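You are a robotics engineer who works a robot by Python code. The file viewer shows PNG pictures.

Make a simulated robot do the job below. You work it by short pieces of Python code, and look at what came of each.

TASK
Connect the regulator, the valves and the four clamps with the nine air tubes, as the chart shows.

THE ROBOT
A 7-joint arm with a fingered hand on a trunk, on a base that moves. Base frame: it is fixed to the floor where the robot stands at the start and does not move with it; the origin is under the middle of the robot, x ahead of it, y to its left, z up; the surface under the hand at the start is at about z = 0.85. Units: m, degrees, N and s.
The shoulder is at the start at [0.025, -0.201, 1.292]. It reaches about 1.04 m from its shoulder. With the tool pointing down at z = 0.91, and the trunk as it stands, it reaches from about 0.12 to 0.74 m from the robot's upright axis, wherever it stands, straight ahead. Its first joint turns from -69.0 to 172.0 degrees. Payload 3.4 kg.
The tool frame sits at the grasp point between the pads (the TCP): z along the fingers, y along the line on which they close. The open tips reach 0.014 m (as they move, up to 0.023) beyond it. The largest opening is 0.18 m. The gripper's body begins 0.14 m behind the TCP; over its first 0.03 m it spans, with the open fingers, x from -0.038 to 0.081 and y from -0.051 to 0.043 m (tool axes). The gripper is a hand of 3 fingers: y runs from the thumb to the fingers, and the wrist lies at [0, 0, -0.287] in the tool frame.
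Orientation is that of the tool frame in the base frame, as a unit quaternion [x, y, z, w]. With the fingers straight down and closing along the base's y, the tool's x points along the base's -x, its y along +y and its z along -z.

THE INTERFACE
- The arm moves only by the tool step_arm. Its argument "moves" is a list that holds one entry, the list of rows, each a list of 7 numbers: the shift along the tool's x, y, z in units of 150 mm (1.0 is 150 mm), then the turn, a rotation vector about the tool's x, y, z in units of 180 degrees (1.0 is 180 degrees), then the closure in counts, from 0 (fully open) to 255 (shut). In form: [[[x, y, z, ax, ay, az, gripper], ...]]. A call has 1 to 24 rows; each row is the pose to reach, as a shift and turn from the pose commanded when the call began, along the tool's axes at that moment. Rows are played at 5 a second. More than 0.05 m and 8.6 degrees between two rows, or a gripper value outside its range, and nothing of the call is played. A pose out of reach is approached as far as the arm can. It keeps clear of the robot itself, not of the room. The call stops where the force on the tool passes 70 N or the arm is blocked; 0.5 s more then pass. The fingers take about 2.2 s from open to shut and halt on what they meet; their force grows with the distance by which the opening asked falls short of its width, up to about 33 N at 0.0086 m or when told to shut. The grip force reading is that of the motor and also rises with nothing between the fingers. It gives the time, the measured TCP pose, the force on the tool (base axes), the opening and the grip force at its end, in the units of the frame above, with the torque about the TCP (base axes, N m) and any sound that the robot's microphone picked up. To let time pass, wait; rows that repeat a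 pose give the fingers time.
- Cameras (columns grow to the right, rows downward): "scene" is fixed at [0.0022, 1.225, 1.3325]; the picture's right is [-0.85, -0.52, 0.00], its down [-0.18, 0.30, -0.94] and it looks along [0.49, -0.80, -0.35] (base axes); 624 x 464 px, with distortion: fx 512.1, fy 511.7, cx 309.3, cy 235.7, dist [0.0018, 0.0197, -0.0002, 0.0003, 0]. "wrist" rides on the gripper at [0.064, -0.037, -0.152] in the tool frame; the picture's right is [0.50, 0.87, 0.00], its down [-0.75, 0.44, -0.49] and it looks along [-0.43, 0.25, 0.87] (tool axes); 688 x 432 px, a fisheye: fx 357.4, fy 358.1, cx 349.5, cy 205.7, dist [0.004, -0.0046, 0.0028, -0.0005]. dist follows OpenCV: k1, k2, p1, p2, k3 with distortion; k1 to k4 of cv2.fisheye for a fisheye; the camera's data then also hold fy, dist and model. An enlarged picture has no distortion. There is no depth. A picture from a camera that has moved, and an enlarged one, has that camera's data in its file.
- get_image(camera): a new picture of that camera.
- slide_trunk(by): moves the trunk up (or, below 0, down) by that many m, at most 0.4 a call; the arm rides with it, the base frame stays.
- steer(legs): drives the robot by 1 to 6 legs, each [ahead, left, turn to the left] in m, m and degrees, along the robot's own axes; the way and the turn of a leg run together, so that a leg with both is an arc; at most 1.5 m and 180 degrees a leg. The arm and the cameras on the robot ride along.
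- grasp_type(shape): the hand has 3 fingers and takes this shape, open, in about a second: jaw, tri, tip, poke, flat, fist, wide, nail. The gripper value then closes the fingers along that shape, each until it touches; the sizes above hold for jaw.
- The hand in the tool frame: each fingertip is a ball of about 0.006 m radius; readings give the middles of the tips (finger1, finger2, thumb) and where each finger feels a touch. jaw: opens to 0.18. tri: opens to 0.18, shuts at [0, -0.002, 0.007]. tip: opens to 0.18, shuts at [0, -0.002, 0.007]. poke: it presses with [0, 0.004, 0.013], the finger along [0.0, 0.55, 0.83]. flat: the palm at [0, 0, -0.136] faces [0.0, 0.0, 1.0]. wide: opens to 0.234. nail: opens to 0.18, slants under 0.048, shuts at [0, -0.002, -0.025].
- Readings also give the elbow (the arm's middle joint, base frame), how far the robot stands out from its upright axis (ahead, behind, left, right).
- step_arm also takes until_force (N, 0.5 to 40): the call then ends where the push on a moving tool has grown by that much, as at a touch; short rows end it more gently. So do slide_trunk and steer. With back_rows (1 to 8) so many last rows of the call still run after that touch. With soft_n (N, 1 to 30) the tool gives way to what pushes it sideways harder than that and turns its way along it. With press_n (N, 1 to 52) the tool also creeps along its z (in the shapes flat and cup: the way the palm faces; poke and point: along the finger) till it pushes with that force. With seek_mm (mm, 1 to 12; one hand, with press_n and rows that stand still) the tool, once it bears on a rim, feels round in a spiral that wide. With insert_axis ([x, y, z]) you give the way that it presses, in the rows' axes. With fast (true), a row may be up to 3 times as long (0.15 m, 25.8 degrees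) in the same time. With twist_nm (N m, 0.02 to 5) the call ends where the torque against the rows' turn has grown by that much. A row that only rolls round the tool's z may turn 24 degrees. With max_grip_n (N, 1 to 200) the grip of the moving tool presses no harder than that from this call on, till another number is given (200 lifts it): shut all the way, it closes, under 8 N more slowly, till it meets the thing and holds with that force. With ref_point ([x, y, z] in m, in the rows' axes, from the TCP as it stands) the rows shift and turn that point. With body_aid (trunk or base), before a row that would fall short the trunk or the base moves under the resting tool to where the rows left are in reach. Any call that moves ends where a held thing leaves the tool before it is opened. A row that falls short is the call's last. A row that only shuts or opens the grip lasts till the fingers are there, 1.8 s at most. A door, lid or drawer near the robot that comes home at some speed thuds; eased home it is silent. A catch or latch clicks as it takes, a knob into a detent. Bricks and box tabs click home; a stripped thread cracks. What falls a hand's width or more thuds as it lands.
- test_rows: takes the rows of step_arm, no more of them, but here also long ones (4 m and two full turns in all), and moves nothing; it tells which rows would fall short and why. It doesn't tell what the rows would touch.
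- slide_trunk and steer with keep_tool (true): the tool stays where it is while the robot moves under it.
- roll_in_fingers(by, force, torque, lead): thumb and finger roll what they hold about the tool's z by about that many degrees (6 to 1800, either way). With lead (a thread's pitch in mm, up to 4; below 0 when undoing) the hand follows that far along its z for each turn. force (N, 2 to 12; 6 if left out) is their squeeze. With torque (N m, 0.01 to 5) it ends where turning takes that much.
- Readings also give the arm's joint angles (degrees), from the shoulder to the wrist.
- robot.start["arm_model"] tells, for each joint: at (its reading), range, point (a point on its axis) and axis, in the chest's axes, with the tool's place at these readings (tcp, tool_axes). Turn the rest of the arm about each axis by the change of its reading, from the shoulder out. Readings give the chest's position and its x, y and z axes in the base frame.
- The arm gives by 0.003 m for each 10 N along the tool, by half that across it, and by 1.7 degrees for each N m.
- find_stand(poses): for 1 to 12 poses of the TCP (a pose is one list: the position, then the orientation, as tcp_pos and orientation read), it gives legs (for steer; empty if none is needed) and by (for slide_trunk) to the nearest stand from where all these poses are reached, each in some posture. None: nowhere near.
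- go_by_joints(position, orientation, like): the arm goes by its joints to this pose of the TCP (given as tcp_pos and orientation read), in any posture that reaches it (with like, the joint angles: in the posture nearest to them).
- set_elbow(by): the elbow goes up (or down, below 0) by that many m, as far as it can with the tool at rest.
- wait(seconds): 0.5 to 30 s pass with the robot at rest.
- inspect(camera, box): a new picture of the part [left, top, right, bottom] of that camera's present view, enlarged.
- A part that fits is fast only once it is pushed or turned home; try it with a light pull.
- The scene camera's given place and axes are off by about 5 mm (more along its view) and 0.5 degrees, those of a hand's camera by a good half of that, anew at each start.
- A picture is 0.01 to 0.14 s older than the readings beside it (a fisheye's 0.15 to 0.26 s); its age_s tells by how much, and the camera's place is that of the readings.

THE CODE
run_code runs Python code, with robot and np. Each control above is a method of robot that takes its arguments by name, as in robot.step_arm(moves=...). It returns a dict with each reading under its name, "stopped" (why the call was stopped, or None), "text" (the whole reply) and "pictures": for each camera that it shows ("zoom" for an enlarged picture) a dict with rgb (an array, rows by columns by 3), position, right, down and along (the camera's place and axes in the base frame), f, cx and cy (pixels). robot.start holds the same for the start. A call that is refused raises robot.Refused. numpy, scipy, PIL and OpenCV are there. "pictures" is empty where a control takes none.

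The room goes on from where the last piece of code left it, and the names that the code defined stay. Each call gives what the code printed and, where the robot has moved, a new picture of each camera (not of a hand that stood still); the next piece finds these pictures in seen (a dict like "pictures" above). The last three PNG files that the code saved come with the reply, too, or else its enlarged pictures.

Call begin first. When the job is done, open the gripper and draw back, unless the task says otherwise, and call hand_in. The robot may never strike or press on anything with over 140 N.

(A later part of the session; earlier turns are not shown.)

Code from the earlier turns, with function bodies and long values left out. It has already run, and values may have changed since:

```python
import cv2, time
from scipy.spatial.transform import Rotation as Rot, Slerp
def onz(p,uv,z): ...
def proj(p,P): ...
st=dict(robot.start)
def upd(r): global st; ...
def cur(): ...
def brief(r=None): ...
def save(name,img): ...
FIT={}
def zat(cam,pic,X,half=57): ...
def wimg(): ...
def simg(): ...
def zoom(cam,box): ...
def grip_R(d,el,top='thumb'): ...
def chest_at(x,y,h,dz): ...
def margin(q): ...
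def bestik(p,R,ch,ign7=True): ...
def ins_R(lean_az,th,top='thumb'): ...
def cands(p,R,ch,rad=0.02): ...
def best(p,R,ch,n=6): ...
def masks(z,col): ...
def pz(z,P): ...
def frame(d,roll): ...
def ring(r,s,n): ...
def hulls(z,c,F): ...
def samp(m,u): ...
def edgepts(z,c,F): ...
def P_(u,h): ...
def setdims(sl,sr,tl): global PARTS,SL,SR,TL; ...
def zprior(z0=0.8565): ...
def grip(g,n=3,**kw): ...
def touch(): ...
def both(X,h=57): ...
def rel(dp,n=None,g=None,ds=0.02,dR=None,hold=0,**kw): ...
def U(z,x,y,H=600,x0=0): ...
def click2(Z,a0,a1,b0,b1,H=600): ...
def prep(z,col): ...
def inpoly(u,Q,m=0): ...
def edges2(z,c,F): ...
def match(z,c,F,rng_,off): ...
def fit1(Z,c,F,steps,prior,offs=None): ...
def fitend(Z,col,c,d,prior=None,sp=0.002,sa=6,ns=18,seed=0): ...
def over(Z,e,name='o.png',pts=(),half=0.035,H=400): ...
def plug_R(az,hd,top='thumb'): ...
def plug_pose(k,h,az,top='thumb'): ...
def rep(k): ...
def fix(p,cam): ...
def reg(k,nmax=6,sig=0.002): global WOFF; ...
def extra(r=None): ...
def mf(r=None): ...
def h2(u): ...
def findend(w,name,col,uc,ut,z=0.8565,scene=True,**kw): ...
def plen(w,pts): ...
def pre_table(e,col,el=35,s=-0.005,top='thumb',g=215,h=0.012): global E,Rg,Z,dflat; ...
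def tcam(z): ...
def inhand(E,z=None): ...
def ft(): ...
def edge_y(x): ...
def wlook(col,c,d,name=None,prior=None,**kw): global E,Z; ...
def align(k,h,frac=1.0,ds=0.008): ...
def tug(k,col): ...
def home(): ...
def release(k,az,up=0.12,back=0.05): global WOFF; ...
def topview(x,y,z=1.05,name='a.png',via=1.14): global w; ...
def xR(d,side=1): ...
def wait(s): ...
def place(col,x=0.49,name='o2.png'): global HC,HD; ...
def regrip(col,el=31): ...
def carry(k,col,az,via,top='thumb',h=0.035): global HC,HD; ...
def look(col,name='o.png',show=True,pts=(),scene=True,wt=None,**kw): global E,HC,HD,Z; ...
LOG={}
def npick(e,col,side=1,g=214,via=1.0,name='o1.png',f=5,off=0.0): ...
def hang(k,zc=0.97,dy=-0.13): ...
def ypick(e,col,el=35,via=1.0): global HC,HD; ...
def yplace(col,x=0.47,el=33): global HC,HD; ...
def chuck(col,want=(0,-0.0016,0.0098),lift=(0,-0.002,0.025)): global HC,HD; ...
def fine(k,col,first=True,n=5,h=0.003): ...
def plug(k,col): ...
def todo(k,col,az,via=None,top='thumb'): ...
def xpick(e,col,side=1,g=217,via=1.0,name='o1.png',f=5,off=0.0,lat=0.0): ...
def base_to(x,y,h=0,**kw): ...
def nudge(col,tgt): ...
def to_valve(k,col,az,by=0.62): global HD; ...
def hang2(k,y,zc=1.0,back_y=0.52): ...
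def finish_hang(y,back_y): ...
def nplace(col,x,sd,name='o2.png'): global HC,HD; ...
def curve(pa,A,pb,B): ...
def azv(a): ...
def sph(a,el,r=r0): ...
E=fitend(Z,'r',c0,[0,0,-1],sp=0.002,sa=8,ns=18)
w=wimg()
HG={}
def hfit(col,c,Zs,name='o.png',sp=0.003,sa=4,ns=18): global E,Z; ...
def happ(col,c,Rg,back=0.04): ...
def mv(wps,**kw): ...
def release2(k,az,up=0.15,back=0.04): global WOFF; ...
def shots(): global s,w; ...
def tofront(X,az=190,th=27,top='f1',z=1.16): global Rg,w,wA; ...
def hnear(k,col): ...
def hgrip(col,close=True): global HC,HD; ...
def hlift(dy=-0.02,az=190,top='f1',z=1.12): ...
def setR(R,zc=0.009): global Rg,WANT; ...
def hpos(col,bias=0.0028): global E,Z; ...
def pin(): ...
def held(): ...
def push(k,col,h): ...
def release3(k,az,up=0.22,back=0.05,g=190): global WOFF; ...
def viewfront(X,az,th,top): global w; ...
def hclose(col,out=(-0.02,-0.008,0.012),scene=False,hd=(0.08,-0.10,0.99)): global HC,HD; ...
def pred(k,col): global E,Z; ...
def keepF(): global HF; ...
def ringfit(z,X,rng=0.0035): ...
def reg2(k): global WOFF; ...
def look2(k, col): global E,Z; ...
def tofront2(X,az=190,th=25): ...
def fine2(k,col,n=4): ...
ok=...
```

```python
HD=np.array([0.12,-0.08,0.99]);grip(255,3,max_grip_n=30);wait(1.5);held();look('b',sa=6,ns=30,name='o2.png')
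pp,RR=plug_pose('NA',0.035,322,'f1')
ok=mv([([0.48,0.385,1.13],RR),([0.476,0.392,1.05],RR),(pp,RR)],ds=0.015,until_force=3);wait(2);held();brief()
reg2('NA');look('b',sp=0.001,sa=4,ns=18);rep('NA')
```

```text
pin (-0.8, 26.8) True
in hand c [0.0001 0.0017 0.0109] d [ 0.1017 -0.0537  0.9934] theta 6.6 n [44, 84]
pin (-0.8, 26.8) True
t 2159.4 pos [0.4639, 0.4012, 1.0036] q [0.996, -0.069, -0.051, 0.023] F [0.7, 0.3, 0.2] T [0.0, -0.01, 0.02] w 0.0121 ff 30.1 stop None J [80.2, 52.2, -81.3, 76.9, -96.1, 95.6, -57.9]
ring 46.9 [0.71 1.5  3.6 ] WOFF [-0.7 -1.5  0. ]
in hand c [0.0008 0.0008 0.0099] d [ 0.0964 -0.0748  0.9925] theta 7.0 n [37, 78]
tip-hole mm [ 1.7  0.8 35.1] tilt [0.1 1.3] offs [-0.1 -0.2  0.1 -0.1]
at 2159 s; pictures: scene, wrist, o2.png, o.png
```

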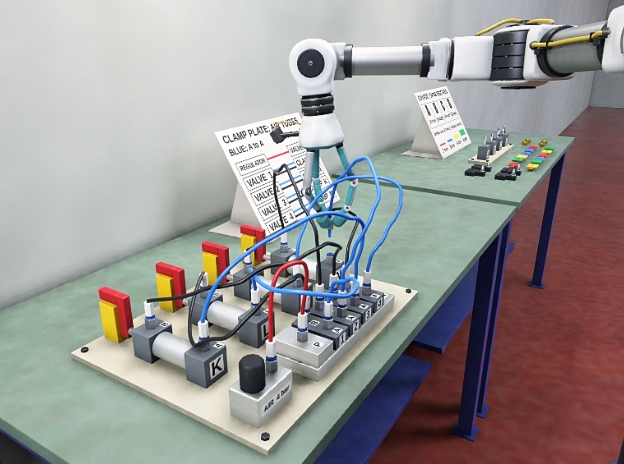

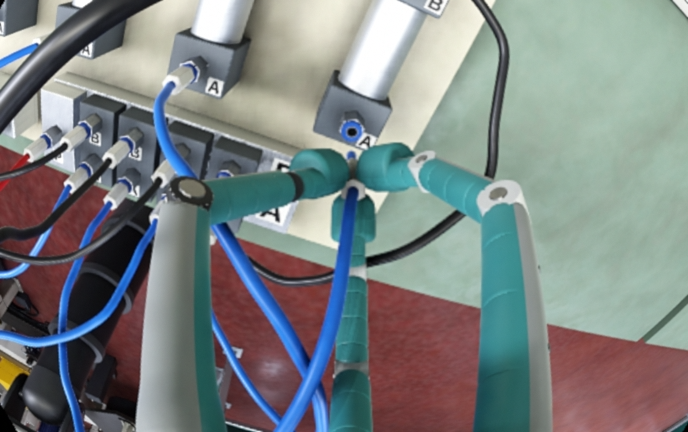

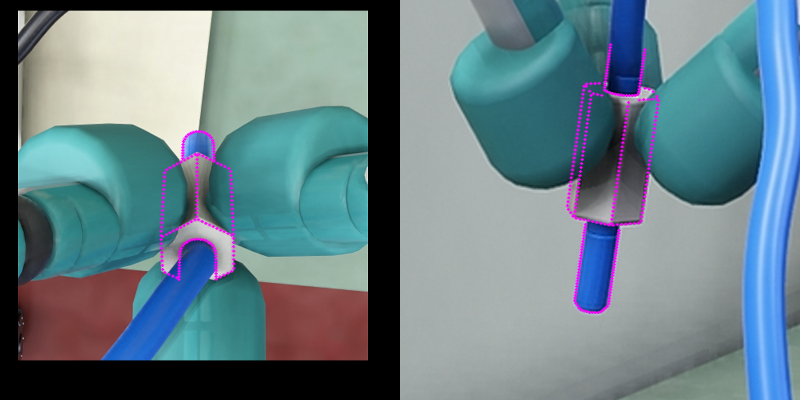

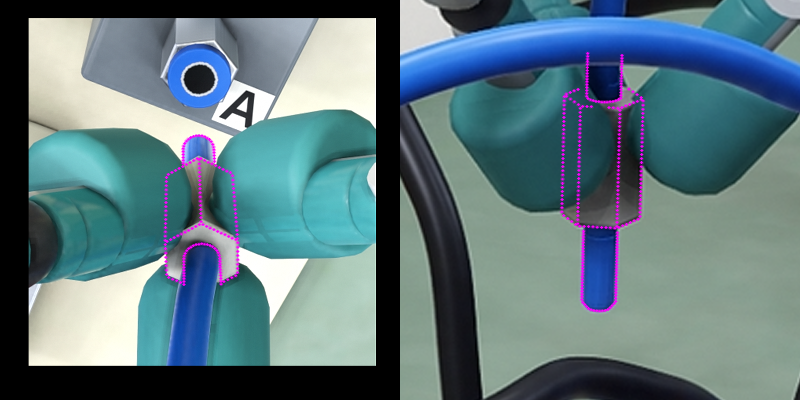

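```python
grip(255,2,max_grip_n=33);wait(1.5);look('b',show=False,sp=0.001,sa=3,ns=12);print(fine2('NA','b'));ft()
```

```text
in hand c [0.001  0.001  0.0099] d [ 0.084  -0.0966  0.9918] theta 7.4 n [41, 77]
ring 51.1 [-0.04 -0.54  3.6 ] WOFF [-0.7 -1.   0. ]
tip-hole mm [-0.3 -0.2 19.4] tilt [0.2 0. ] offs [0. 0. 0. 0.]
n [33, 59] dc [-0.   0.  -0.2]
tip-hole mm [-0.4 -0.2 19.2] tilt [0.1 0.1] offs [-0.1 -0.2 -0.3  0.2]
ring 46.4 [-0.71  1.07  3.6 ] WOFF [ 0. -2.  0.]
tip-hole mm [-0.2 -0.5  3.5] tilt [0.2 0. ] offs [0. 0. 0. 0.]
n [37, 48] dc [0.2 0.1 0.1]
tip-hole mm [-0.1 -0.3  3.6] tilt [0.1 0.2] offs [-0.1 -0.1 -0.7  0.5]
True
g 255 w 0.0124 ff 33.1 F [-0.11, -0.9, 1.36] tips [[8, 6, 5], [-7, 7, 6], [0, -7, 4]] ['touch: [[0.0064, 0.0039, 0.0066], [-0.0045, 0.0044, 0.0064], [0.0003, -0.0037, 0.0057]]']
at 2164 s; pictures: scene, wrist, o1.png
```

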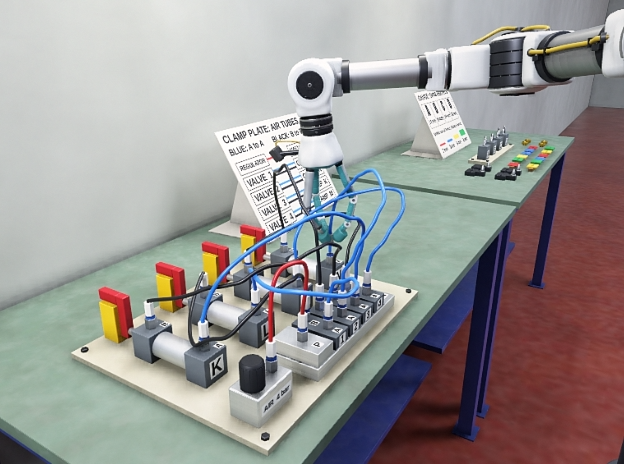

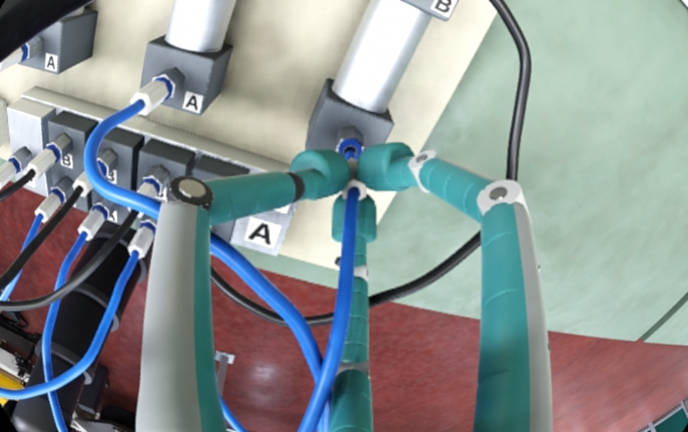

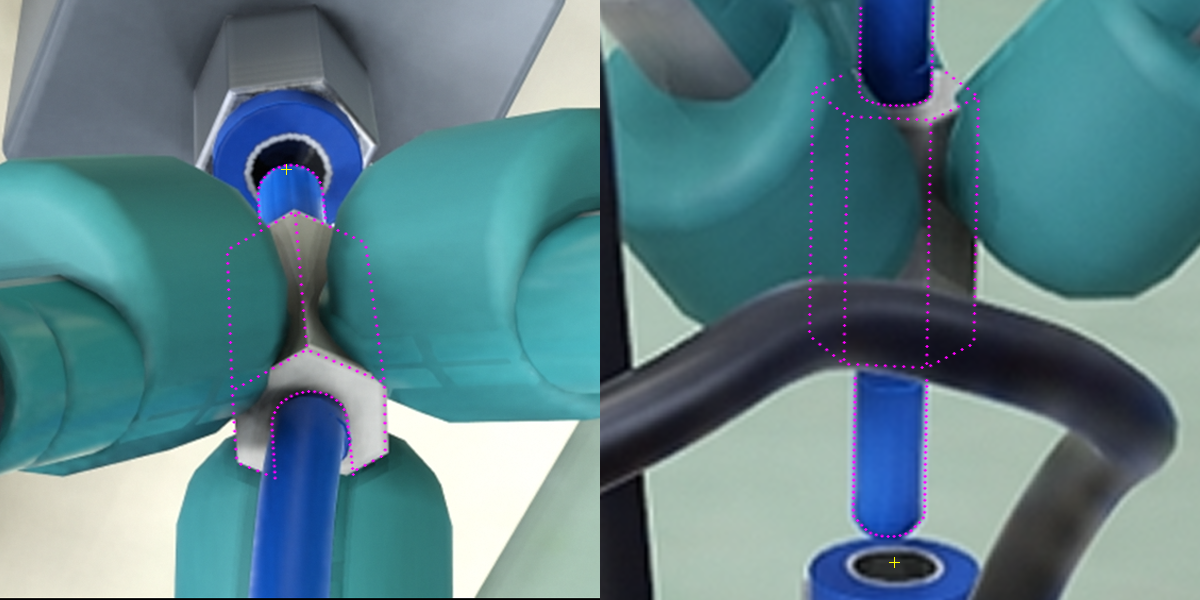

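```python
import inspect as _i
print(brief(wait(0.5)) if False else '')
r=robot.wait(seconds=1.0); print(r['text'])
shots()
```

```text
time: 2164.6
tcp_pos: [0.4621, 0.4022, 0.9704]
orientation: [0.996, -0.07, -0.043, 0.045]
force: [0.6, -0.3, 0.5]
mean force: [-0.05, -1.1, 0.71]
torque: [0.11, -0.01, 0.04]
gripper_width: 0.0124
finger_force: 32.7
shape: tri
fingertips: [[0.0078, 0.0055, 0.0051], [-0.0074, 0.007, 0.0057], [-0.0004, -0.0067, 0.0041]]
touch: [[0.006, 0.0038, 0.0062], [-0.0049, 0.0052, 0.0059], [-0.0005, -0.0039, 0.0047]]
joint angles: [78.1, 51.3, -82.7, 77.8, -99.2, 93.1, -55.8]
elbow: [0.1818, 0.246, 1.2882]
trunk travel left (down, up): [-0.447, 0.095]
robot x, y, heading: [-0.0977, 0.7271, -0.3]
stands out: [0.668, 0.284, 0.264, 0.561]
chest position: [-0.0921, 0.7204, 1.3414]
chest axes: [[1.0, -0.0024, -0.008], [0.0024, 1.0, 0.0053], [0.008, -0.0053, 1.0]]
at 2165 s; pictures: scene, wrist, a.png, b.png
```

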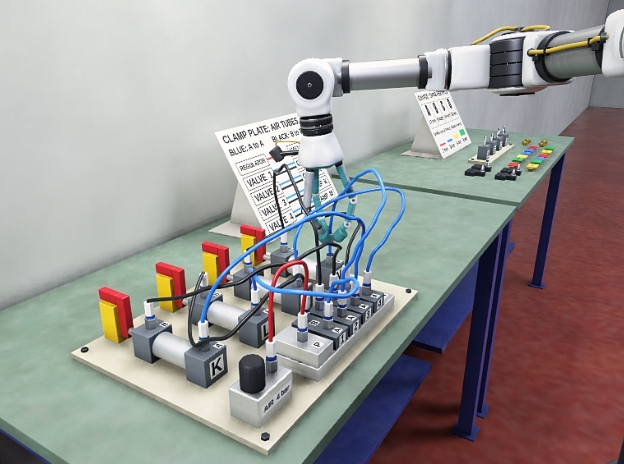

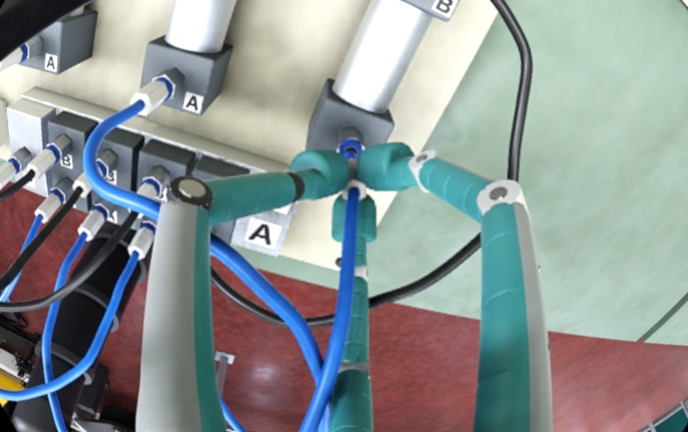

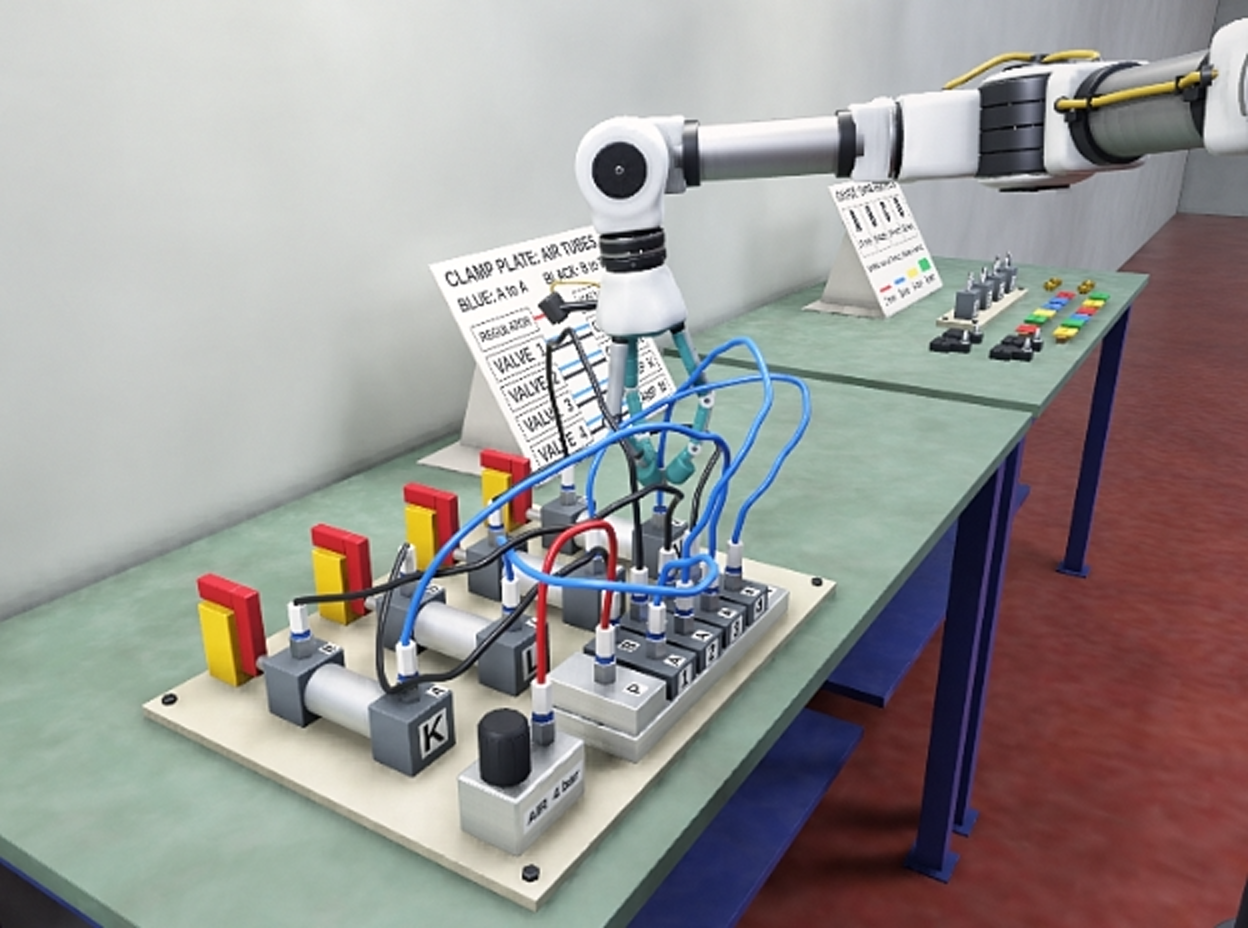

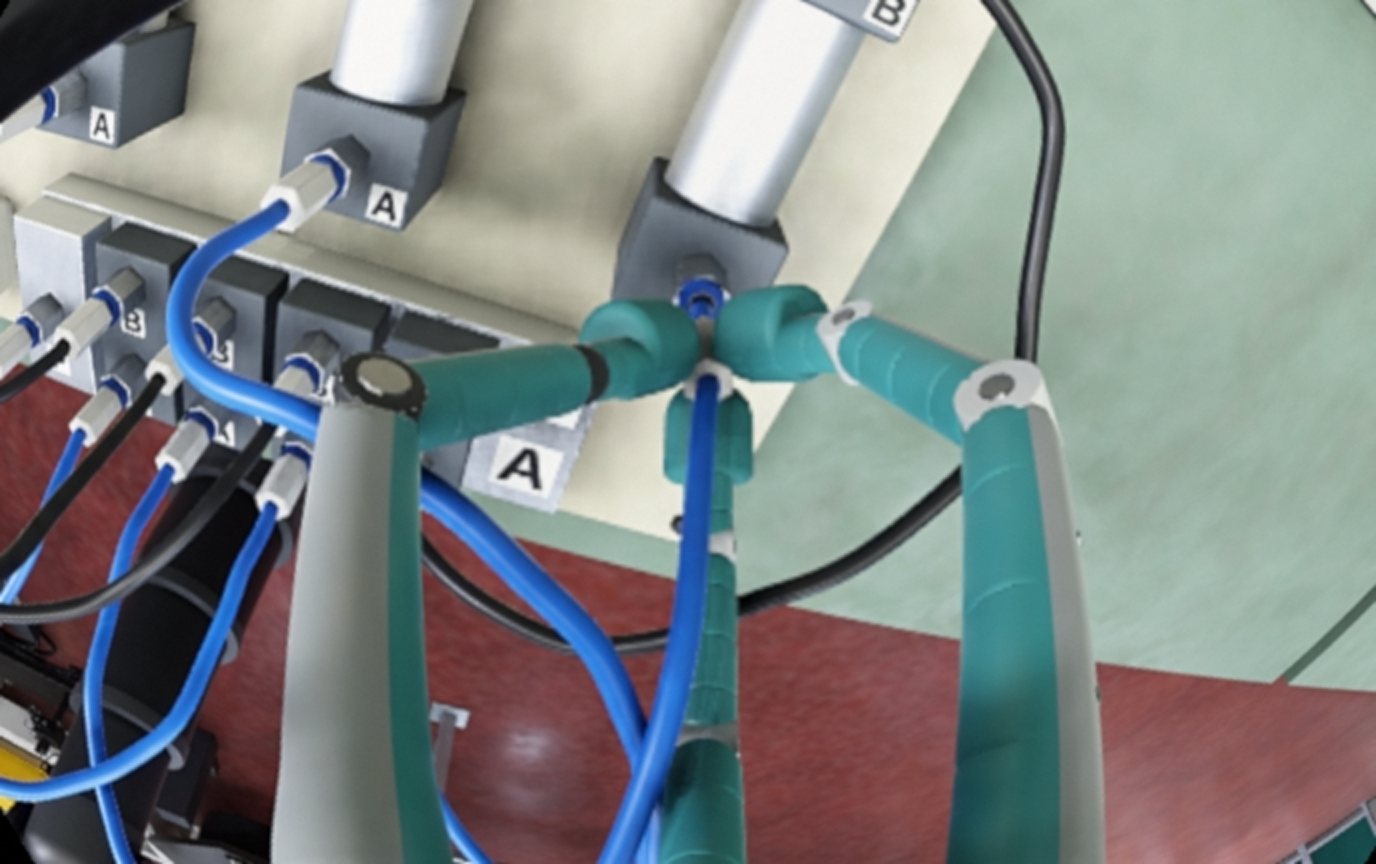

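```python
rel([-0.0002,0.0001,0],n=1,hold=2)
ok=push('NA','b',0.0038); print('OK',ok); brief()
```

```text
mouth [-0.42, -1.51, 1.29]
5 3.53 | 7 4.18 | 9 4.02 | 11 6.38 | 13 7.95 | 15 10.98 | 17 8.89 heard: snap | home [-1.36, -1.65, 12.65]
pull [-0.01, -0.17, -4.6] [] hand rose 1.4
OK True
t 2177.6 pos [0.4606, 0.401, 0.9529] q [0.995, -0.07, -0.045, 0.05] F [-0.5, -1.5, 2.1] T [0.09, 0.02, 0.01] w 0.0124 ff 33.0 stop None J [76.6, 50.6, -83.1, 76.8, -100.1, 91.7, -55.9]
at 2178 s; pictures: scene, wrist
```

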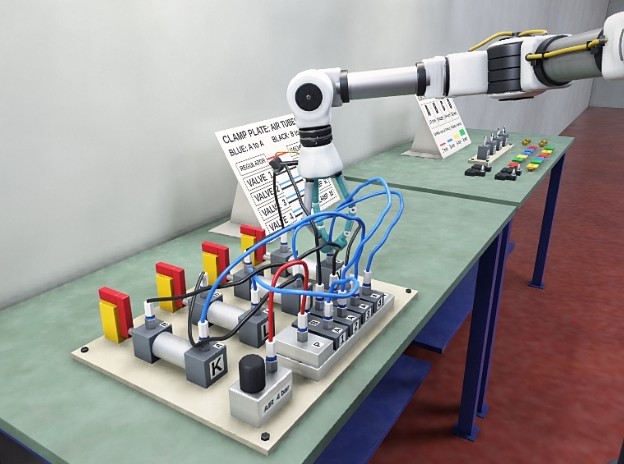

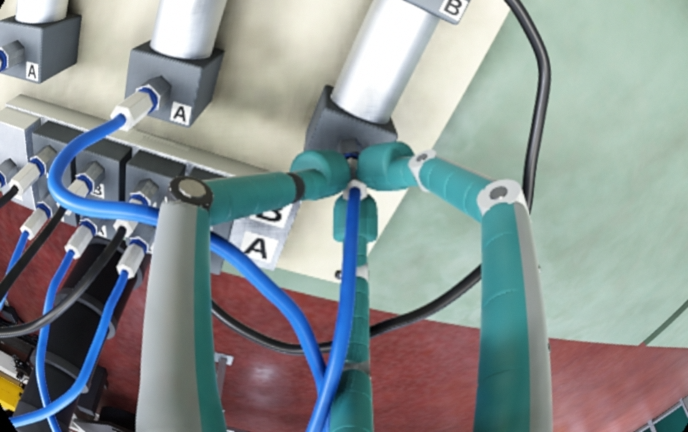

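```python
ok=release3('NA',322,up=0.10,back=0.04,g=190); print(ok, mf()); shots()
```

```text
t 2187.5 pos [0.4957, 0.3759, 1.0505] q [0.995, -0.07, -0.047, 0.048] F [-0.2, 0.0, 0.3] T [0.0, 0.01, 0.0] w 0.0452 ff 0.0 stop None J [85.1, 49.2, -80.6, 69.5, -98.4, 100.9, -62.6]
True [-0.2, 0.0, 0.3]
at 2188 s; pictures: scene, wrist, a.png, b.png
```

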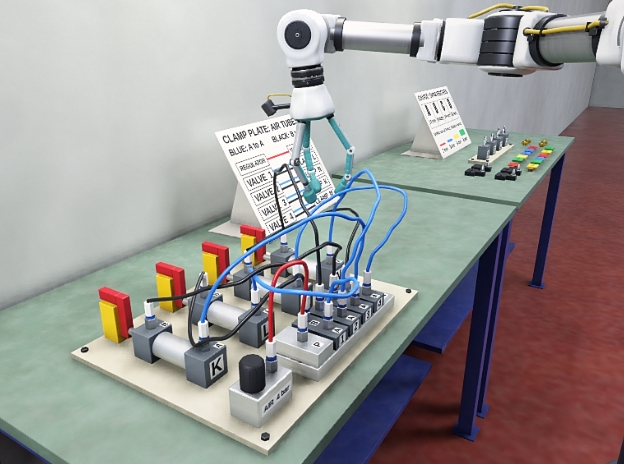

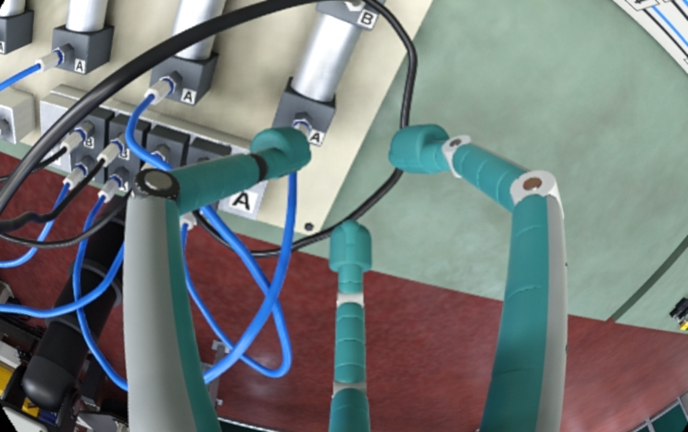

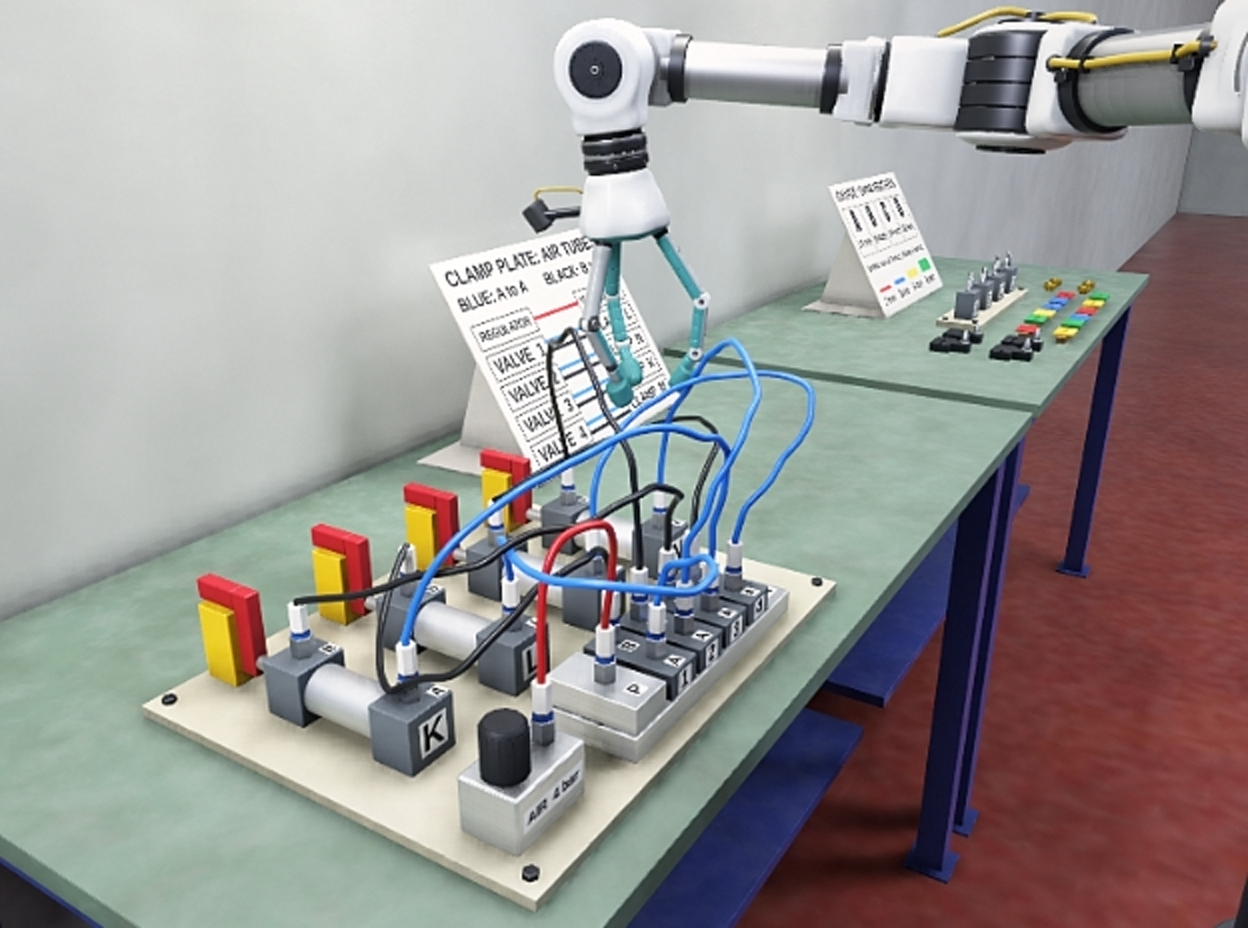

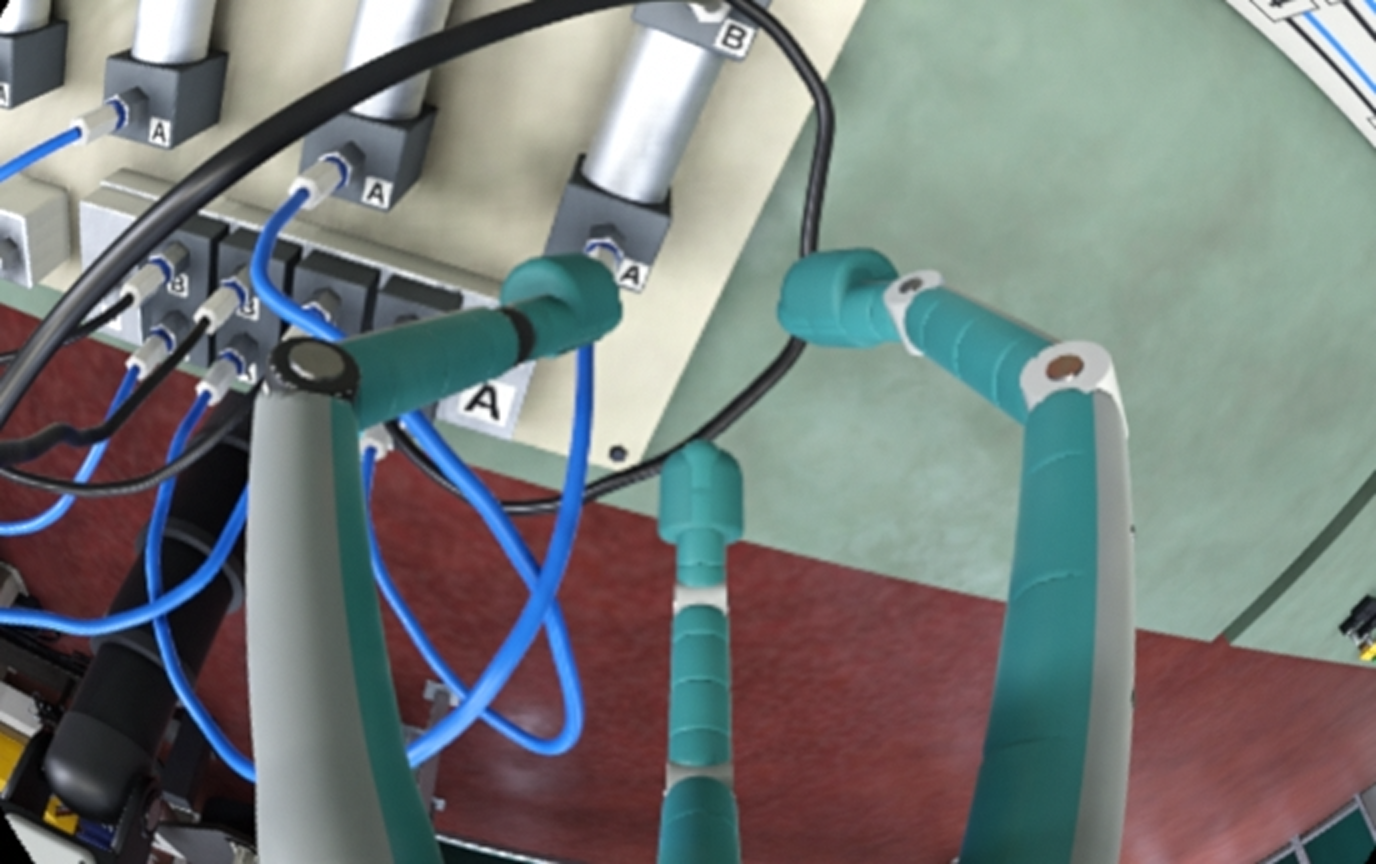

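```python
r=rel([0,0,0.14],ds=0.02,until_force=2.5); brief()
print({k:np.round(v,4).tolist() for k,v in FIT.items()}); print(LOG)
```

```text
t 2193.6 pos [0.4932, 0.3762, 1.1904] q [0.995, -0.07, -0.047, 0.048] F [-0.6, 0.5, 0.4] T [-0.01, 0.0, 0.0] w 0.0452 ff 0.1 stop None J [103.5, 47.3, -90.4, 65.5, -89.2, 109.0, -64.3]
{'4A': [0.3442, 0.4754, 0.926], '4B': [0.3864, 0.4748, 0.926], '3A': [0.3448, 0.5206, 0.926], '3B': [0.387, 0.52, 0.926], '2A': [0.3455, 0.5657, 0.926], '2B': [0.3877, 0.5654, 0.926], '1A': [0.3461, 0.6112, 0.926], '1B': [0.3884, 0.6106, 0.926], 'NA': [0.4616, 0.3987, 0.9298], 'MA': [0.4634, 0.5191, 0.9298], 'MB': [0.5756, 0.5173, 0.9298], 'LA': [0.4651, 0.6394, 0.9298], 'LB': [0.5775, 0.6378, 0.9298], 'KA': [0.4666, 0.7592, 0.9298], 'KB': [0.5787, 0.7574, 0.9298], 'R': [0.358, 0.7466, 0.926], 'NB': [0.5737, 0.3969, 0.9298], 'P': [0.3619, 0.6612, 0.926]}
{'3A': ('b', -5.4), '3B': ('k', -4.88), '2A': ('b', -5.0), '1A': ('b', -5.1), '2B': ('k', -4.88), '1B': ('k', -4.85), 'R': ('r', -5.82), 'P': ('r', -5.27), 'LB': ('k', -4.74), 'NB': ('k', -6.13), 'MA': ('b', -3.89), 'MB': ('k', -5.13), 'LA': ('b', -6.12), 'KB': ('k', -3.99), 'KA': ('b', -5.69), 'NA': ('b', -4.6)}
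at 2194 s; pictures: scene, wrist
```

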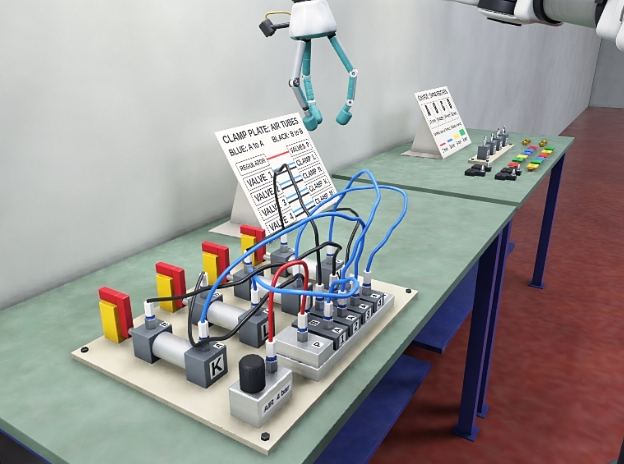

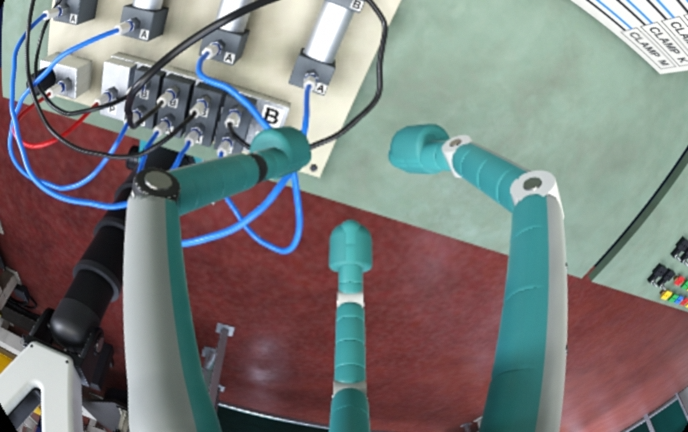

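```python
s=simg()
def tile(k,cam,pic,half,sz=300,hh=0.022):
    z=zat(cam,pic,FIT[k]+[0,0,0.008],half)
    u=proj(z,FIT[k]+[0,0,0.008]);u2=proj(z,FIT[k]+[0,0,0.008]+np.array(z['right'])*hh)
    r=np.linalg.norm(u2-u)
    M=np.array([[sz/(2*r),0,sz/2-u[0]*sz/(2*r)],[0,sz/(2*r),sz/2-u[1]*sz/(2*r)]])
    im=cv2.warpAffine(z['rgb'],M,(sz,sz),flags=cv2.INTER_CUBIC)
    cv2.putText(im,k,(5,22),cv2.FONT_HERSHEY_SIMPLEX,0.7,(255,255,0),2)
    return im
keys=['R','P','1A','1B','2A','2B','3A','3B','4A','4B','KA','KB','LA','LB','MA','MB','NA','NB']
T=[tile(k,'scene',s,52,260,0.028) for k in keys]
save('a.png',np.vstack([np.hstack(T[i*6:i*6+6]) for i in range(3)]))
save('b.png',cv2.resize(zoom('scene',[120,150,430,381])['rgb'],None,fx=2.2,fy=2.2,interpolation=cv2.INTER_CUBIC))
```

```text
at 2194 s; pictures: a.png, b.png
```

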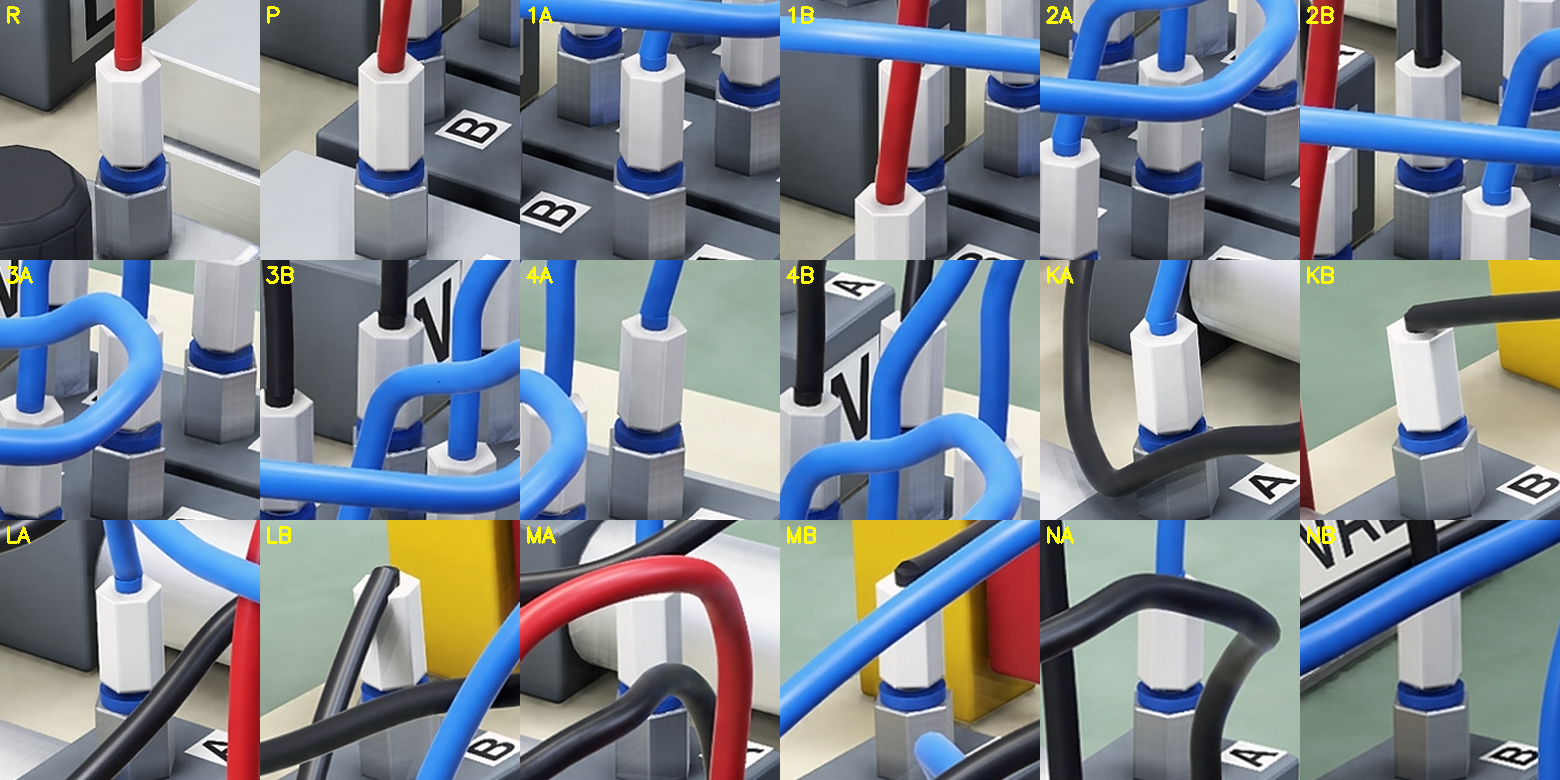

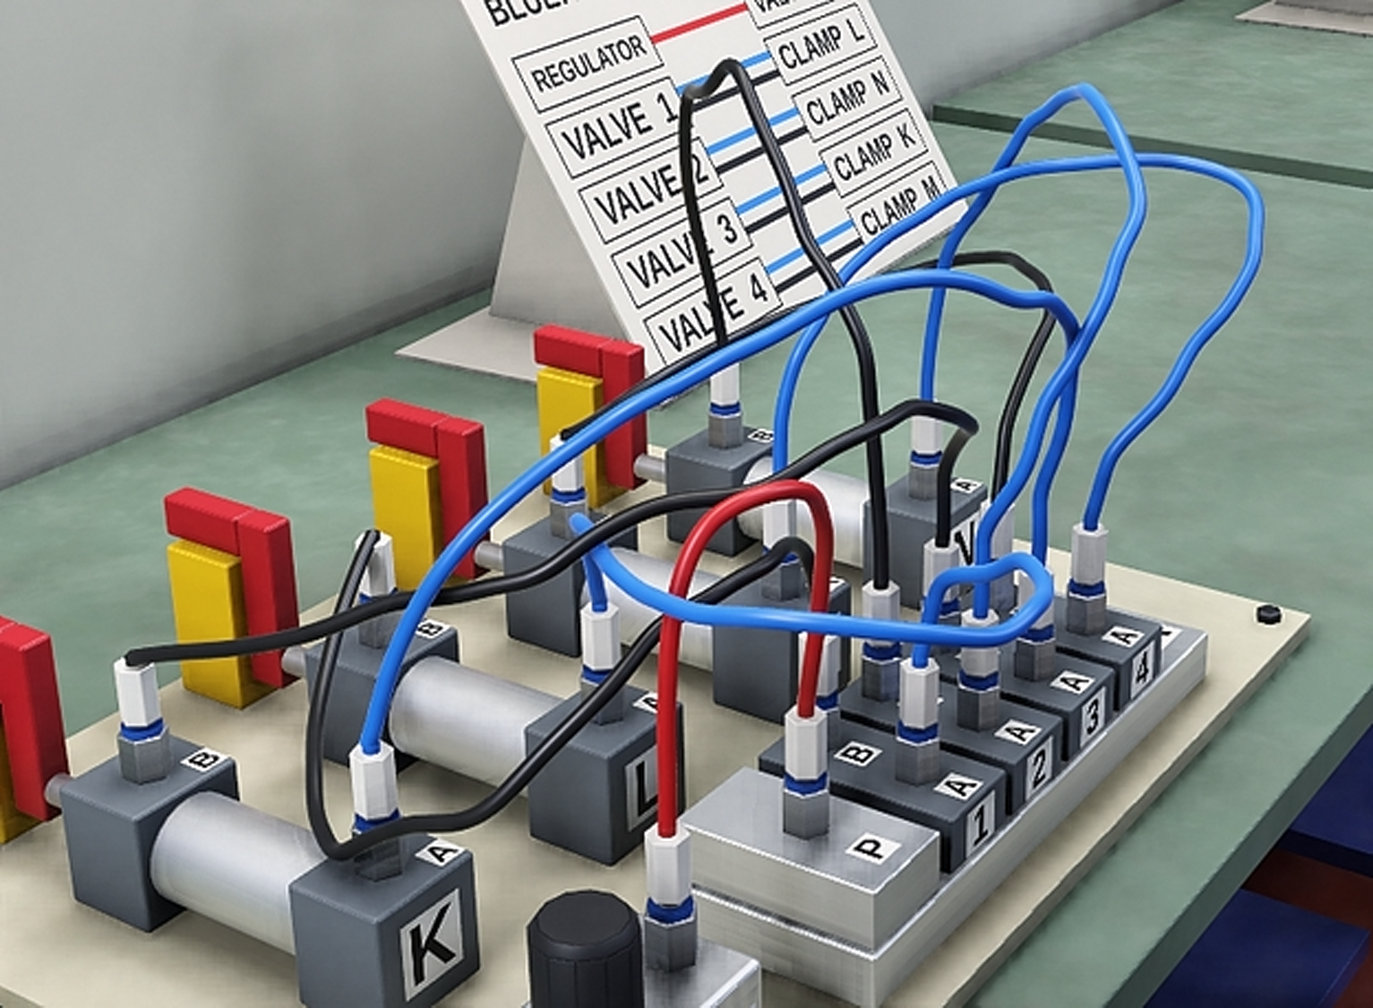

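```python
p,R=cur()
ok=mv([(np.array([0.49,0.56,1.22]),R)]); print(ok)
grip(0,10)
brief(); shots()
```

```text
True
t 2199.2 pos [0.4897, 0.5598, 1.22] q [0.995, -0.07, -0.047, 0.048] F [-0.3, -0.1, 0.2] T [0.0, 0.0, -0.05] w 0.18 ff 0.0 stop None J [108.2, 31.1, -96.0, 67.3, -78.3, 106.5, -45.8]
at 2199 s; pictures: scene, wrist, a.png, b.png
```

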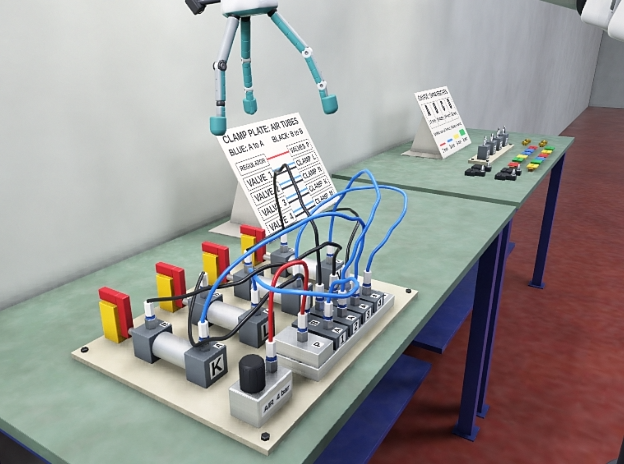

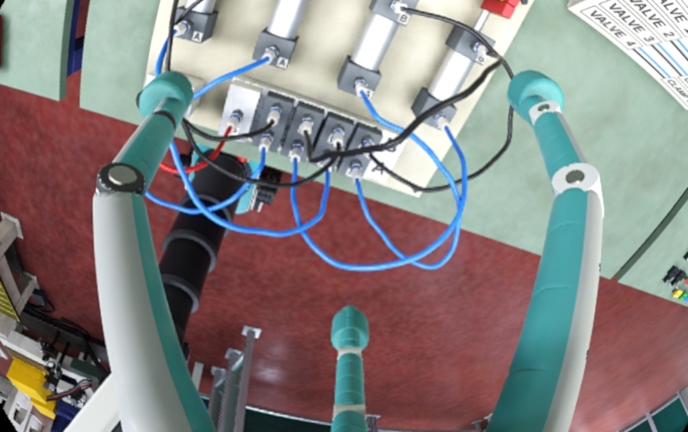

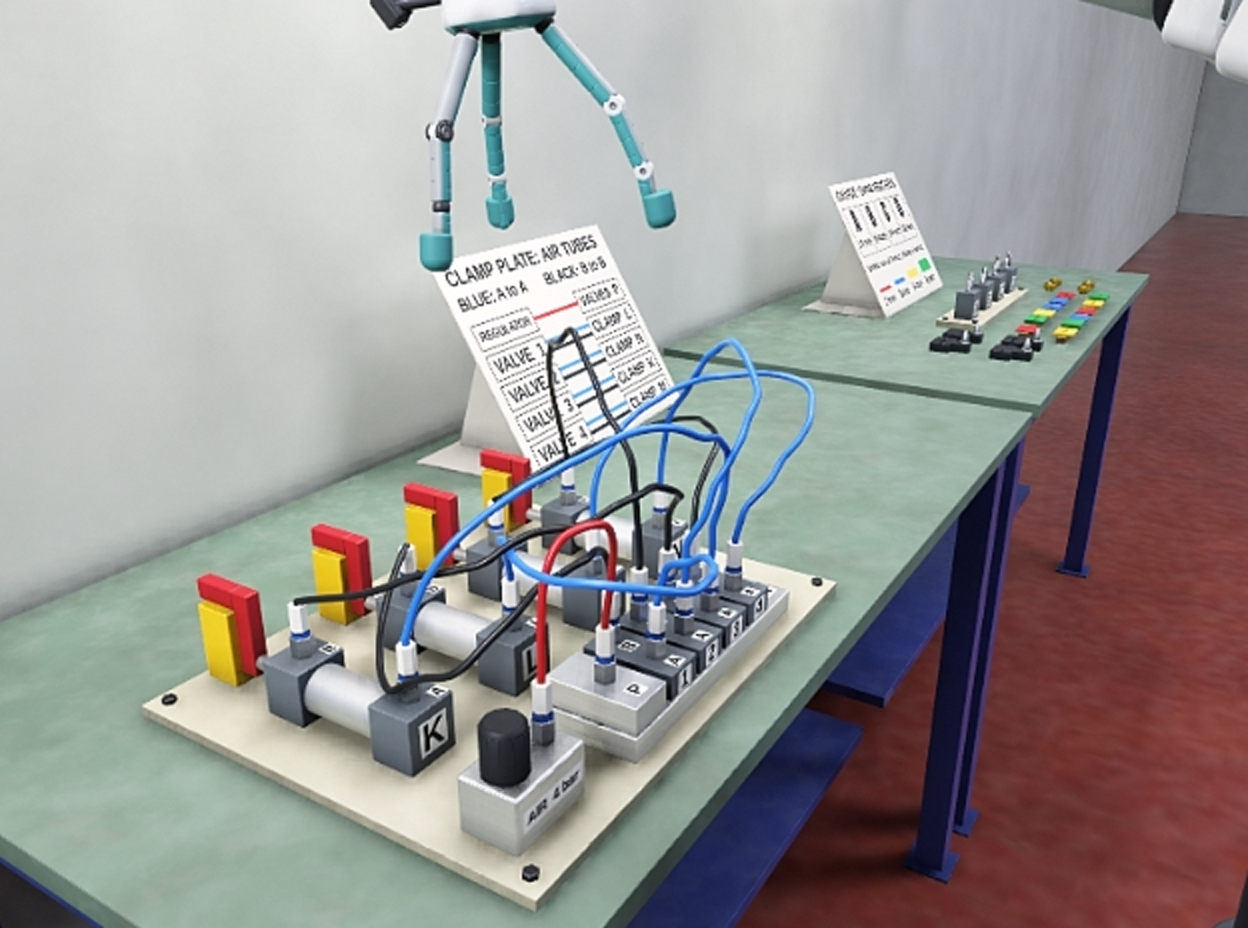

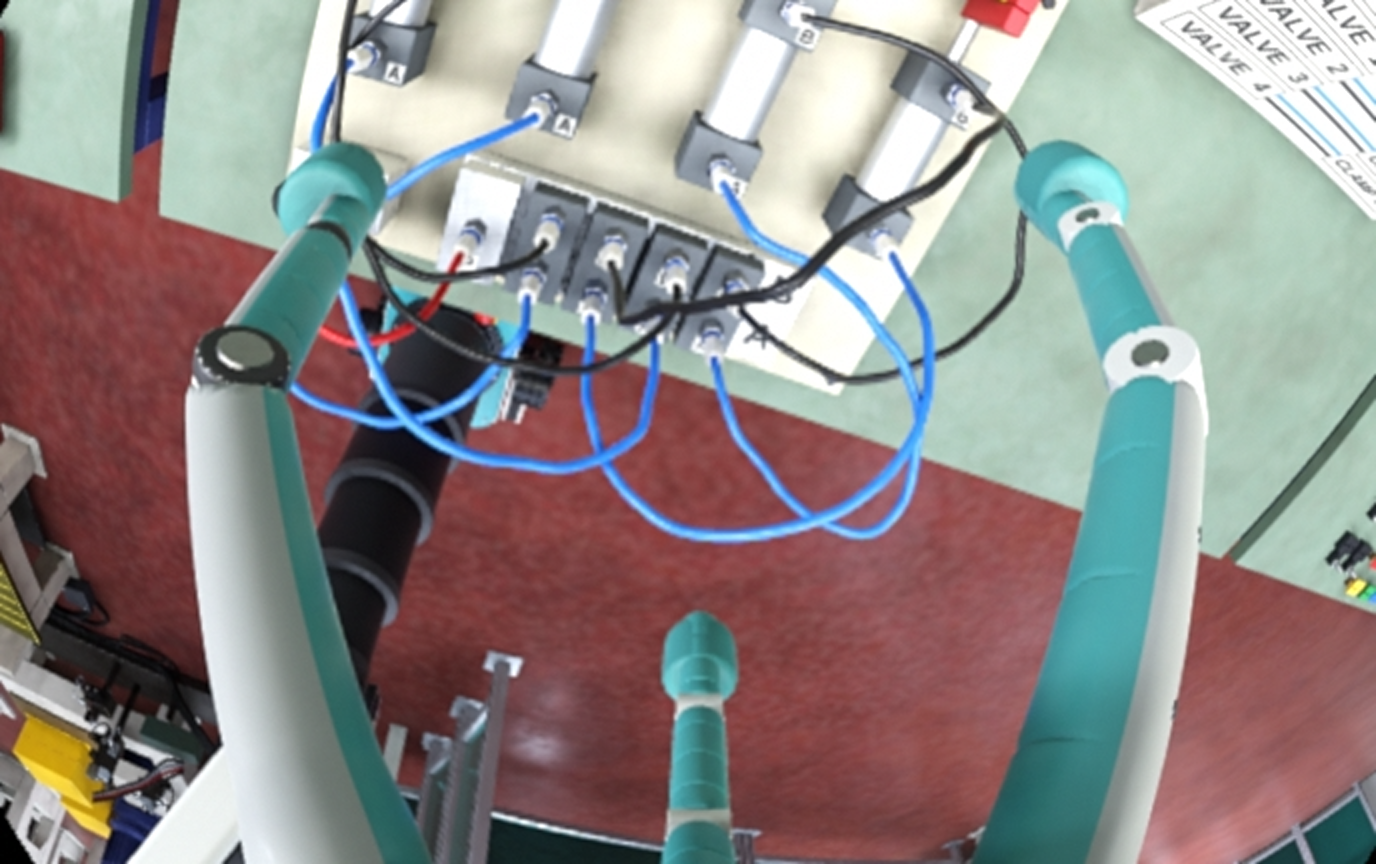

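```python
p,R=cur()
R2=Rot.from_euler('y',-14,degrees=True)*R
ok=mv([(np.array([0.47,0.66,1.25]),R2)]); print(ok)
wait(1.0)
brief(); w=wimg()
save('a.png',cv2.resize(w['rgb'],None,fx=2,fy=2,interpolation=cv2.INTER_CUBIC))
save('b.png',cv2.resize(zoom('wrist',[170,0,570,270])['rgb'],None,fx=2.2,fy=2.2,interpolation=cv2.INTER_CUBIC))
```

```text
True
t 2201.8 pos [0.4726, 0.6595, 1.2503] q [0.994, -0.076, 0.075, 0.039] F [-0.1, 0.2, 0.5] T [-0.02, 0.03, -0.02] w 0.18 ff 0.1 stop None J [112.8, 26.7, -93.7, 81.1, -81.1, 98.8, -27.7]
at 2202 s; pictures: scene, wrist, a.png, b.png
```

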